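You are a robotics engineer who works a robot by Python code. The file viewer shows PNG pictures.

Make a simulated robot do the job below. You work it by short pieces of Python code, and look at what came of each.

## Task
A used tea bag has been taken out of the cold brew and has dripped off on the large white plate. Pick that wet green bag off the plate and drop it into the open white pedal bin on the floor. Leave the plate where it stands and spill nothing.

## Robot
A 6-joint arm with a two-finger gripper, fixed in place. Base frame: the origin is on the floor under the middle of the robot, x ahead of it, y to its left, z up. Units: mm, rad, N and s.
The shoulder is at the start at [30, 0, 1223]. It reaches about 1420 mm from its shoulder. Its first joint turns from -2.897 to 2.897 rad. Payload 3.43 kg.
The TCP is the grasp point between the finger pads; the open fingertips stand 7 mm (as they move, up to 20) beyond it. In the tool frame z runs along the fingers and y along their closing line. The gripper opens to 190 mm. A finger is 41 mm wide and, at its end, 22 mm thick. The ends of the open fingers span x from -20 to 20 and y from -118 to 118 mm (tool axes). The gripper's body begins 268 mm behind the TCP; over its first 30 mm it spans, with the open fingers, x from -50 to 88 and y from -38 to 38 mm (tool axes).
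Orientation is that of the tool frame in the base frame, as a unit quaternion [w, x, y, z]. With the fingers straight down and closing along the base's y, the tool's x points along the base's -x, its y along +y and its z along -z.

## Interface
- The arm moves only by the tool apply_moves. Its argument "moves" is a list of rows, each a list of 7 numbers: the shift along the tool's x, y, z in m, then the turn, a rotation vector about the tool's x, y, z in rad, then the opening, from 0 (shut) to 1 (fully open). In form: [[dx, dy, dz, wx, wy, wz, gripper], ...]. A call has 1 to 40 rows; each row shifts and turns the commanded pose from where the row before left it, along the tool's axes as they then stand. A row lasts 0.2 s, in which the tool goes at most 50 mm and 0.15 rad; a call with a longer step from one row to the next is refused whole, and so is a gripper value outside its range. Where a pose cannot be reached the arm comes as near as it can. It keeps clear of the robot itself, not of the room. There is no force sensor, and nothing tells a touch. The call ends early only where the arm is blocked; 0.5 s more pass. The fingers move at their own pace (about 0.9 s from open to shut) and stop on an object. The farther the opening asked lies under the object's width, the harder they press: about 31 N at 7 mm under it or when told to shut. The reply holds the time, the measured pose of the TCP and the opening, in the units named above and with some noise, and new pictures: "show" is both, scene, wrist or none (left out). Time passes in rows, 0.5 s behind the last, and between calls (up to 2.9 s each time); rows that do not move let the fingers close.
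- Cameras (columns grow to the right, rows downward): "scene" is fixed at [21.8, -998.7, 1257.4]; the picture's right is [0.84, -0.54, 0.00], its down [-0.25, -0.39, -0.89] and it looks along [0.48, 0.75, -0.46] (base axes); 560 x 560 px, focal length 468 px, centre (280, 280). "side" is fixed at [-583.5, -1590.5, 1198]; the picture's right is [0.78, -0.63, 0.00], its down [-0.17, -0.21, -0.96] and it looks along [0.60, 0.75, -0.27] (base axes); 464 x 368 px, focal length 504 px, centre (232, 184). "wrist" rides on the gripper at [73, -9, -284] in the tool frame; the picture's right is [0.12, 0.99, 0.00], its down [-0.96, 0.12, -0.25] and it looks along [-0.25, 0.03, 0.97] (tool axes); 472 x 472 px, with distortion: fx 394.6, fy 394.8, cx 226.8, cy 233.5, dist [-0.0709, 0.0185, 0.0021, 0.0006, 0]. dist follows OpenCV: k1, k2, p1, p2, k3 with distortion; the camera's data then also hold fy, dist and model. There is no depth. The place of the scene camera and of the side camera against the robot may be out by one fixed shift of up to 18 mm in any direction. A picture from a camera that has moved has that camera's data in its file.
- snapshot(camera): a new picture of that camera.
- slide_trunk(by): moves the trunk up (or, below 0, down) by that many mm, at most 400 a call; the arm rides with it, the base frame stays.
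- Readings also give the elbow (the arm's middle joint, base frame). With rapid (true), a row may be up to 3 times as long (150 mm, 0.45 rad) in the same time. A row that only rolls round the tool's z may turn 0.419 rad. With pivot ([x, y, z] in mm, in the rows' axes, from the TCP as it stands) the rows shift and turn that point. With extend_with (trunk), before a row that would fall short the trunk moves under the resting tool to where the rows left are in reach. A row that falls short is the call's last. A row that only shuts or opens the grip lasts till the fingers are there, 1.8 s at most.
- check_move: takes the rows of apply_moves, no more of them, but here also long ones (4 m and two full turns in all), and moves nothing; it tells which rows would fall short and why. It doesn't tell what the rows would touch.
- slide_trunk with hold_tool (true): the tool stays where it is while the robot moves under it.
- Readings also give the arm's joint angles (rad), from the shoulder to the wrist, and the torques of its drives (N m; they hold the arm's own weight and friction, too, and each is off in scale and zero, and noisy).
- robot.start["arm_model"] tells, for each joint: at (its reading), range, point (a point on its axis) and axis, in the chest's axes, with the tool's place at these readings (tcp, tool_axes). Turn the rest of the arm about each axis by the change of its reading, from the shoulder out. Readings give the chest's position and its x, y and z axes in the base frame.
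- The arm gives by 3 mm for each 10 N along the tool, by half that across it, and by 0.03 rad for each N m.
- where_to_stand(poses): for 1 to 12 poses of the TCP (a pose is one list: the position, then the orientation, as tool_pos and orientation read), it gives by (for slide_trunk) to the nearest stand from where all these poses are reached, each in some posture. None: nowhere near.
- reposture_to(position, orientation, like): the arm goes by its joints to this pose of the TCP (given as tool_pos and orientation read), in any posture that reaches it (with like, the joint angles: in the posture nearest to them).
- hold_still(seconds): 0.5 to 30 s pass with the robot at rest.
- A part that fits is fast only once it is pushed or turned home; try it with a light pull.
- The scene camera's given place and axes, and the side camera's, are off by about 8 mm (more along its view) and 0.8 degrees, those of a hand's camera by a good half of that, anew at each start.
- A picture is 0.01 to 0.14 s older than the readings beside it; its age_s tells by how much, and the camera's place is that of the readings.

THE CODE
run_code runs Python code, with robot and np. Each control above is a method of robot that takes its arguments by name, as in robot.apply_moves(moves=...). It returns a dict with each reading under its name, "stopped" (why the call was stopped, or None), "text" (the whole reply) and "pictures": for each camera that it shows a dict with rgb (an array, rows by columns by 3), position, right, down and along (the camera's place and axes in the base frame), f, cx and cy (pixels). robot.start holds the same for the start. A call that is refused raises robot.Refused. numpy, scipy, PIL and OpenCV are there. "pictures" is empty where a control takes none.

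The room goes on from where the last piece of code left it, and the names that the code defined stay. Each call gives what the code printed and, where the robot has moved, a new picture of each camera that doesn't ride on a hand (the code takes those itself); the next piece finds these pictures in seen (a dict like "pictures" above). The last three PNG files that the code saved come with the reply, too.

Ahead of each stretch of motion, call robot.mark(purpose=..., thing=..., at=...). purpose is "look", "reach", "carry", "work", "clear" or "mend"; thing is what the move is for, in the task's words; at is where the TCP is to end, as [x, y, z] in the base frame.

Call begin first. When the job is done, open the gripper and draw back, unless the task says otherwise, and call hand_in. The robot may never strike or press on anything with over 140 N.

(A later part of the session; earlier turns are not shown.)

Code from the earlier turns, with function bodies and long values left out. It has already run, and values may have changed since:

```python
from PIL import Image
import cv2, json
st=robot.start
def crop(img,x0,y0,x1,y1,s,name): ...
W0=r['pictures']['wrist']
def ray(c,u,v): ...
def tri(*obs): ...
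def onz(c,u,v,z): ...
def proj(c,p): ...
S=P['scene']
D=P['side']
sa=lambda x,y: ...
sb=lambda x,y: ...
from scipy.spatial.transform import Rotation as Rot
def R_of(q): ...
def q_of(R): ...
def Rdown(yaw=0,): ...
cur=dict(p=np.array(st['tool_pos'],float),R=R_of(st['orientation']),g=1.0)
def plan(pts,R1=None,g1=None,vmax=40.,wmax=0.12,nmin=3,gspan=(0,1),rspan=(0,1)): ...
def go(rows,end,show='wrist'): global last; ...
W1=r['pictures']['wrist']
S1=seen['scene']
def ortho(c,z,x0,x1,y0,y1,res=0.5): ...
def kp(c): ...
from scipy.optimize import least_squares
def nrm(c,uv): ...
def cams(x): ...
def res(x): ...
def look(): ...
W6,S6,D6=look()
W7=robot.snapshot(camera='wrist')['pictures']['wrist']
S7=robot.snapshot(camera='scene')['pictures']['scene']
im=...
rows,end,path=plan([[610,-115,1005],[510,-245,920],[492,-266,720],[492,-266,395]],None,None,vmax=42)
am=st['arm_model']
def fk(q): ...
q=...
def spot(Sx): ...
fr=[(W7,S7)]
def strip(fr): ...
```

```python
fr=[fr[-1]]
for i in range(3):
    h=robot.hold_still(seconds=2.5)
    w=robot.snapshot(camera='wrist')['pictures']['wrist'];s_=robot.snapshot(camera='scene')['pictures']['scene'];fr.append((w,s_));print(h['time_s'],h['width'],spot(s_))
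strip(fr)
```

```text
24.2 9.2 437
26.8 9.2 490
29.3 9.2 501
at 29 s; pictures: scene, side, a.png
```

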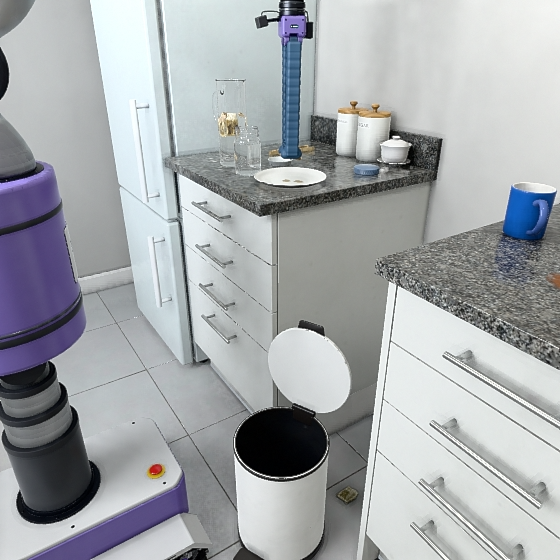

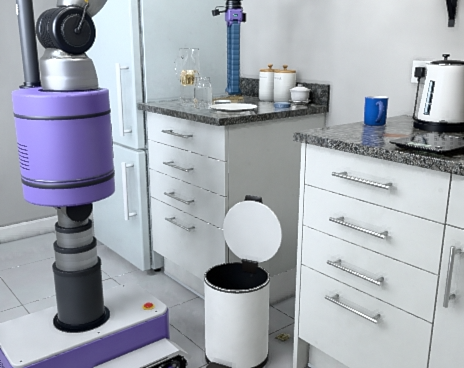

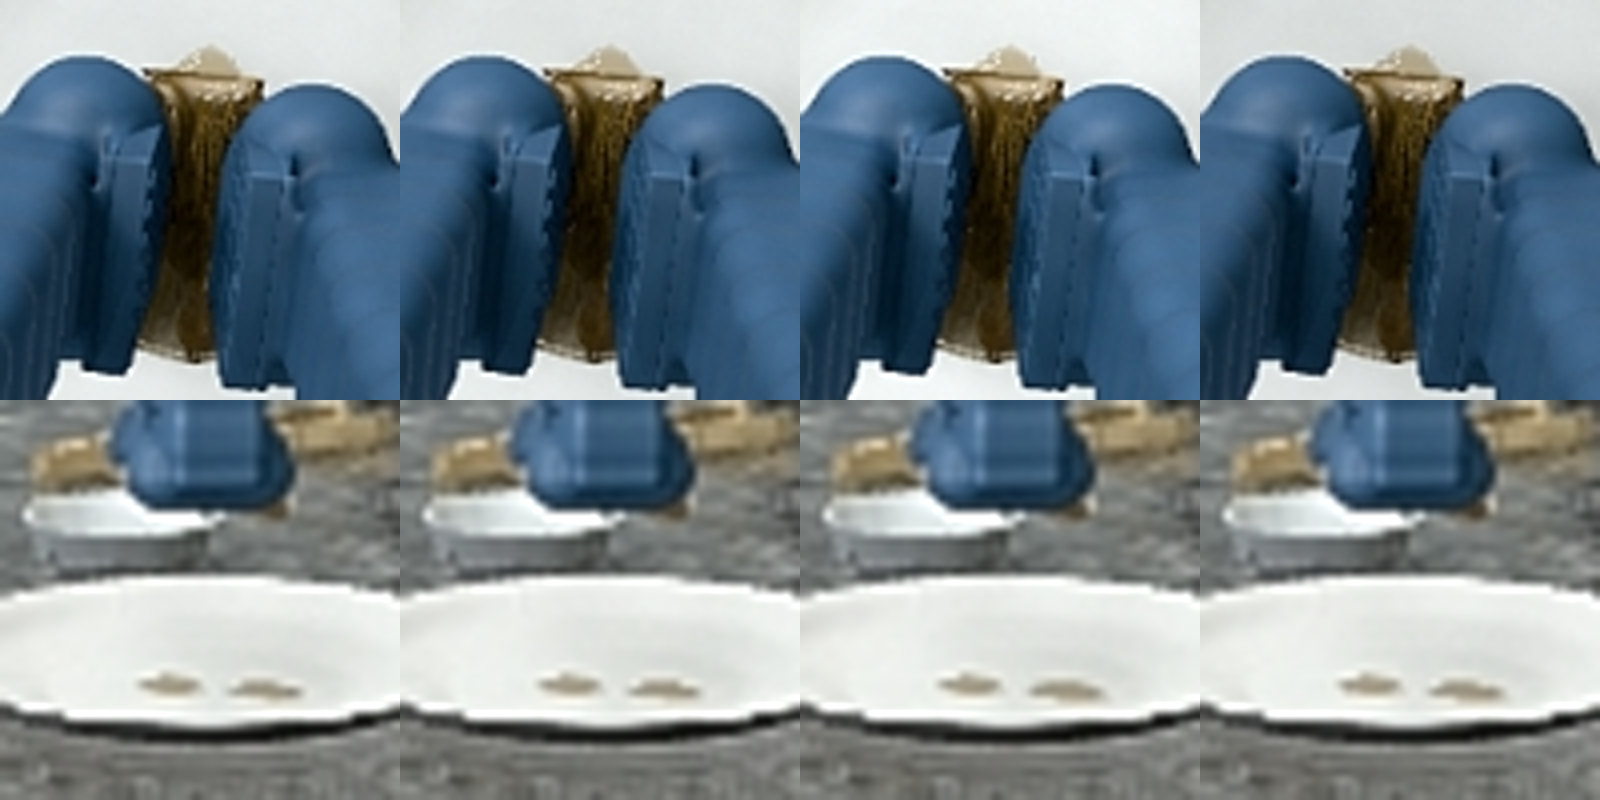

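```python
h=robot.hold_still(seconds=4.0);print(spot(robot.snapshot(camera='scene')['pictures']['scene']))
rows,end,path=plan([[610,-115,1005],[512,-243,920],[496,-263,720],[496,-263,390]],None,None,vmax=44)
robot.mark(purpose='carry',thing='wet green tea bag to the open pedal bin',at=[496,-263,390])
r=go(rows,end)
W8=robot.snapshot(camera='wrist')['pictures']['wrist'];S8=robot.snapshot(camera='scene')['pictures']['scene'];D8=robot.snapshot(camera='side')['pictures']['side']
crop(W8['rgb'],0,0,472,472,2,'c.png');crop(S8['rgb'],200,300,380,520,4,'a.png');crop(D8['rgb'],180,180,320,330,5,'b.png')
```

```text
508
time_s: 39.5
tool_pos: [494.3, -263.6, 390.9]
orientation: [0.001, 0.221, 0.975, -0.001]
width: 8.8
joint angles: [0.515, 1.464, 0.0, 1.869, 0.009, -0.192, -0.077]
joint torques: [1.57, -45.88, 1.88, 0.22, -0.1, 0.14, -0.28]
elbow: [528.2, -283.2, 1239.5]
joints allow a turn about the tool's z of: [2.967, -2.967]
trunk travel left (down, up): [-200.0, 240.0]
chest position: [1.3, -0.1, 1221.5]
chest axes: [[1.0, 0.0, -0.0009], [0.0, 1.0, 0.0], [0.0009, 0.0, 1.0]]
at 40 s; pictures: scene, side, c.png, a.png, b.png
```

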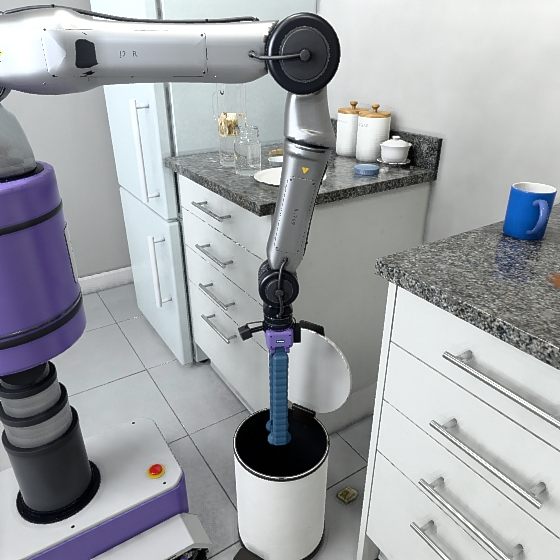

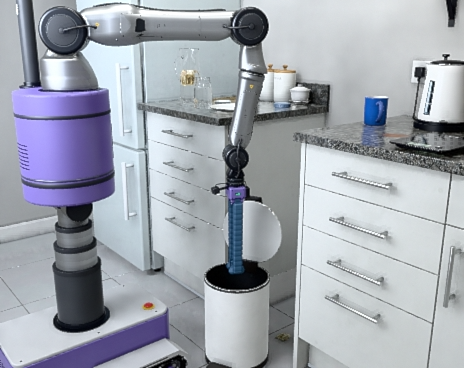

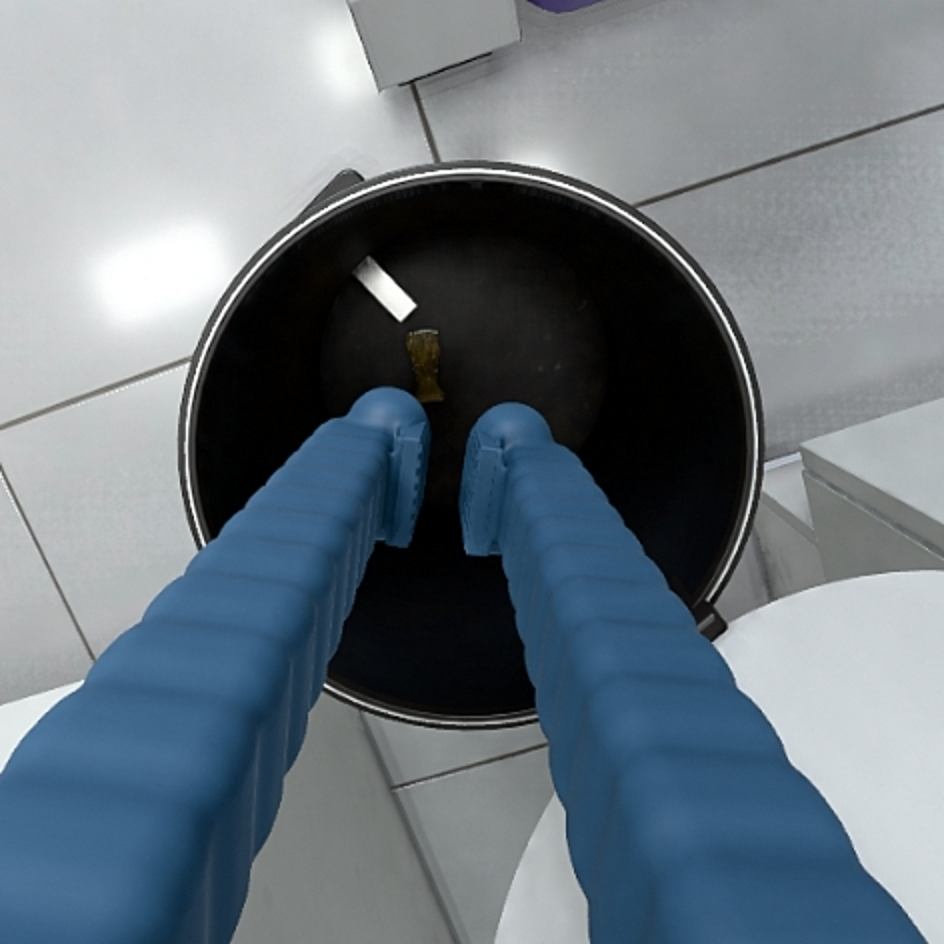

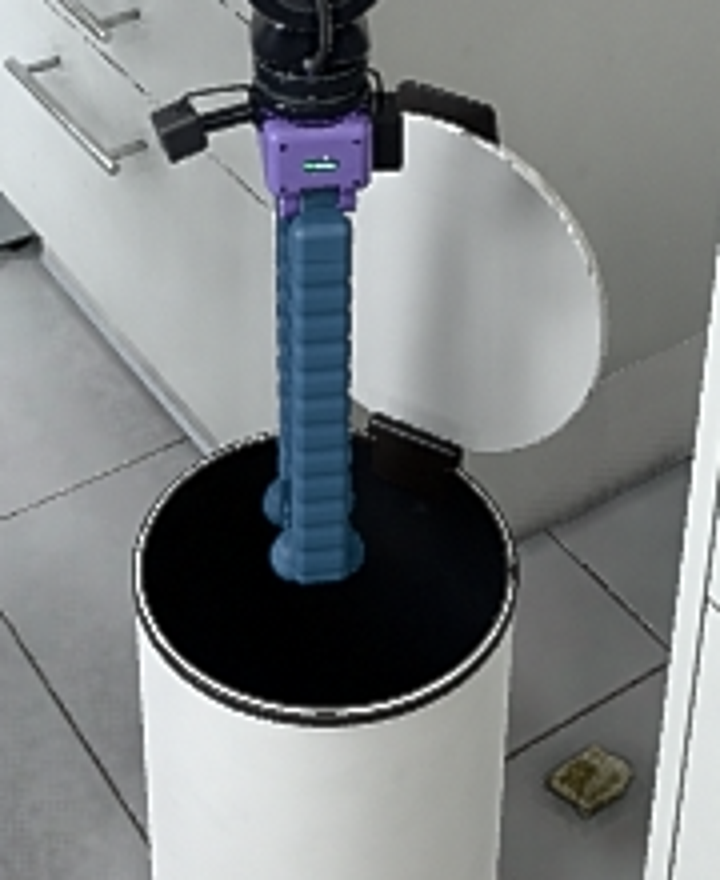

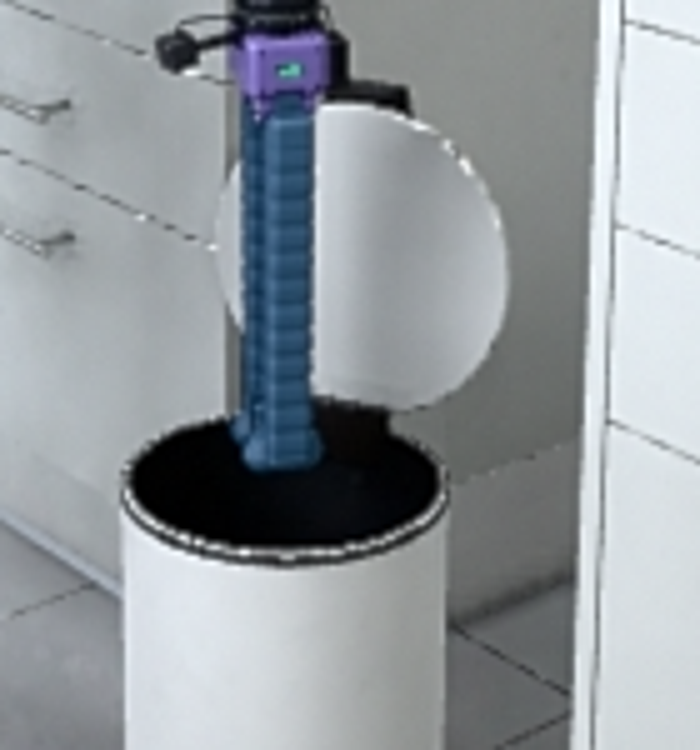

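```python
rows,end,path=plan([[475,-265,800]],None,1.0,vmax=45,gspan=(0.05,0.95))
print(robot.check_move(moves=rows)['text'])
robot.mark(purpose='clear',thing='pedal bin with the tea bag in it',at=[475,-265,800])
r=go(rows,end)
W9=robot.snapshot(camera='wrist')['pictures']['wrist'];S9=robot.snapshot(camera='scene')['pictures']['scene']
def gam(a): return (255*(a/255.)**0.55).astype(np.uint8)
Image.fromarray(np.hstack([cv2.resize(gam(W8['rgb'][110:240,160:290]),(700,700),interpolation=cv2.INTER_CUBIC),cv2.resize(gam(W9['rgb'][110:240,160:290]),(700,700),interpolation=cv2.INTER_CUBIC)])).save('b.png')
crop(W9['rgb'],0,0,472,472,2,'c.png')
Image.fromarray(np.vstack([cv2.resize(x['rgb'][110:220,200:420],None,fx=5,fy=5,interpolation=cv2.INTER_CUBIC) for x in (S1,S9)])).save('a.png')
print(tri((W8,212,182.5),(W0,0,0))[0] if False else onz(W8,212,182.5,20))
```

```text
every row is in reach
time_s: 43.0
tool_pos: [475.5, -261.7, 800.9]
orientation: [0.0, 0.223, 0.975, 0.0]
width: 190.1
joint angles: [0.531, 0.691, 0.0, 2.281, -0.002, 0.168, -0.082]
joint torques: [1.44, -35.97, 1.73, -4.72, 0.0, -0.17, -0.25]
elbow: [372.4, -203.4, 1633.3]
joints allow a turn about the tool's z of: [3.142, -2.967]
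trunk travel left (down, up): [-200.0, 240.0]
chest position: [1.1, -0.1, 1221.5]
chest axes: [[1.0, 0.0, -0.0008], [0.0, 1.0, 0.0], [0.0008, 0.0, 1.0]]
[ 490.9 -289.9   20. ]
at 43 s; pictures: scene, side, b.png, c.png, a.png
```

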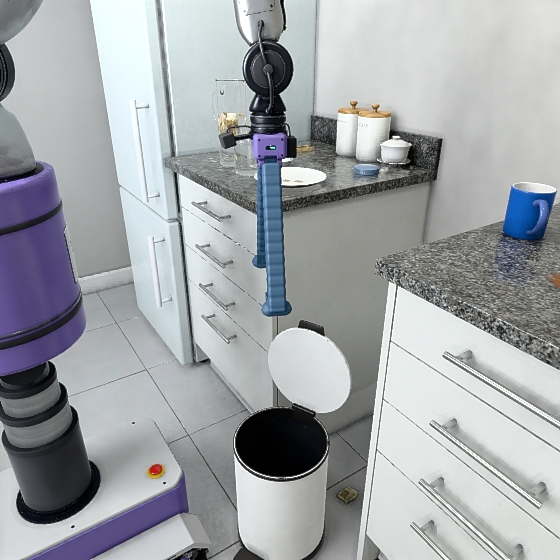

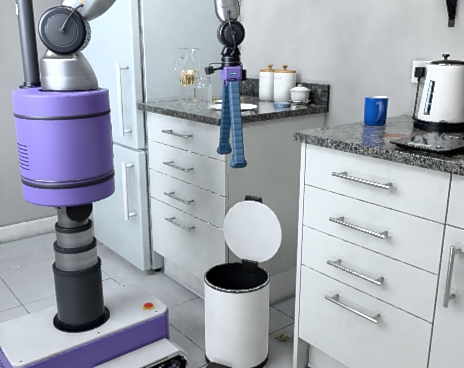

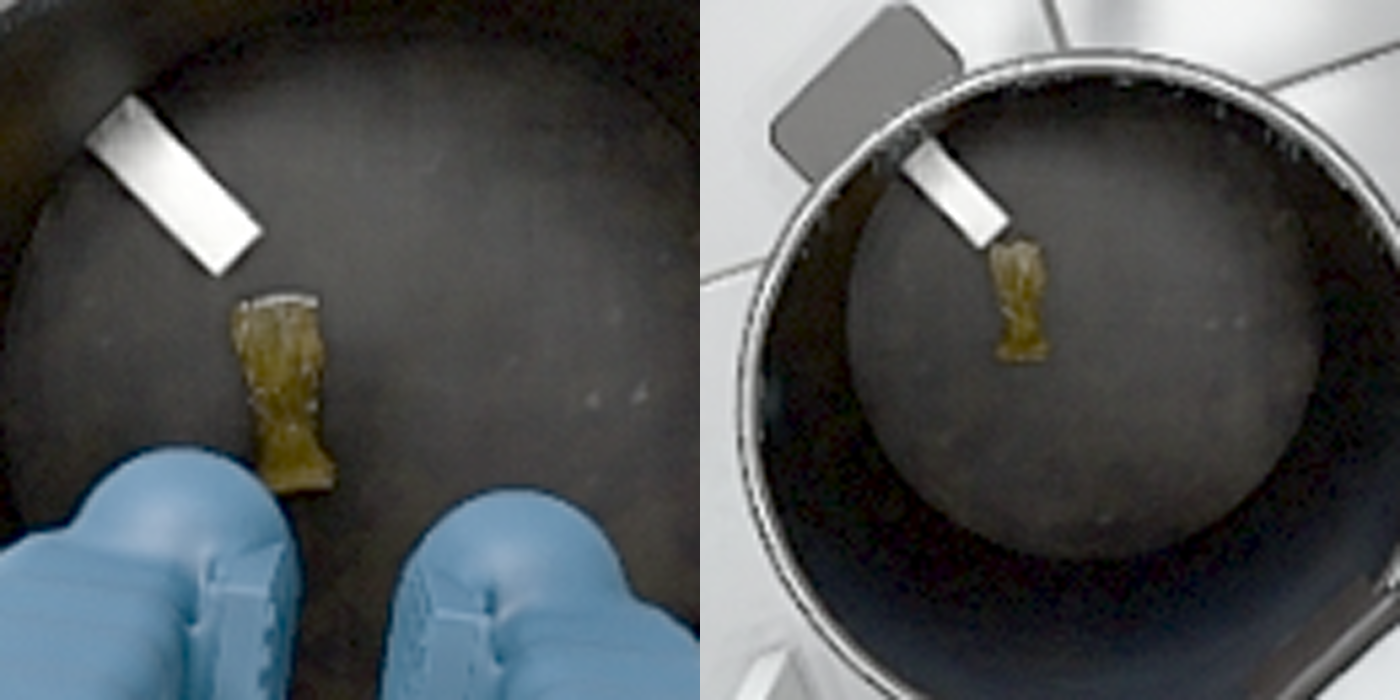

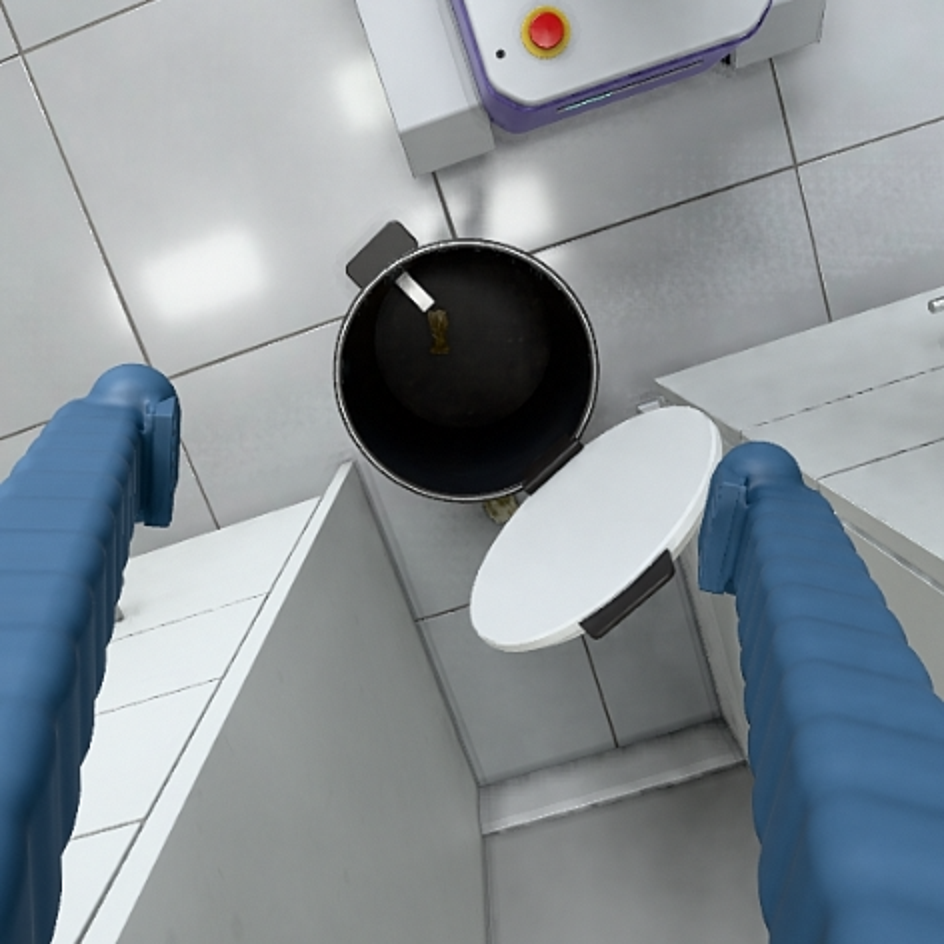

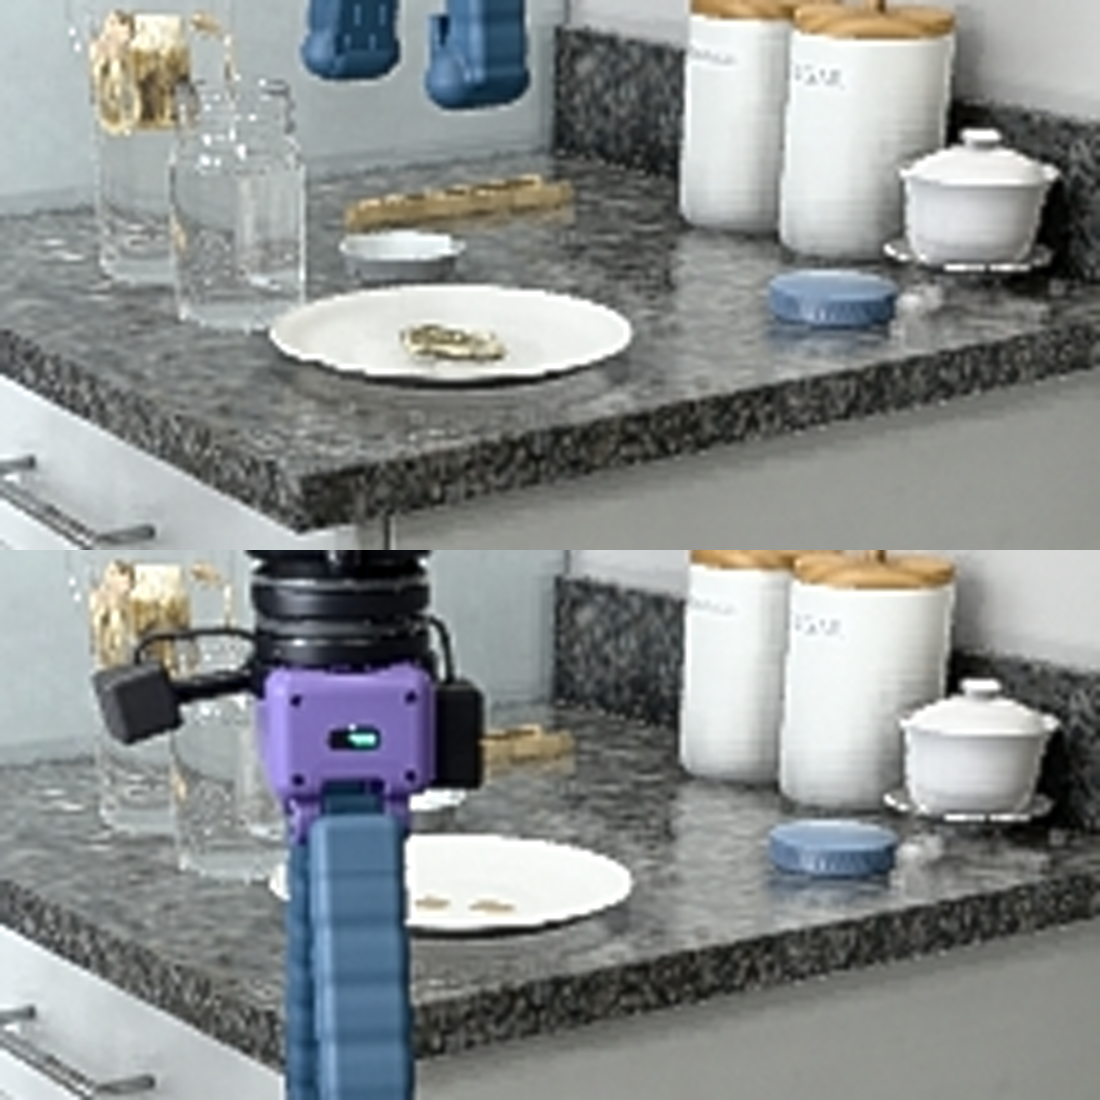

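Request:
hand_in()

```text
Handed in.
```

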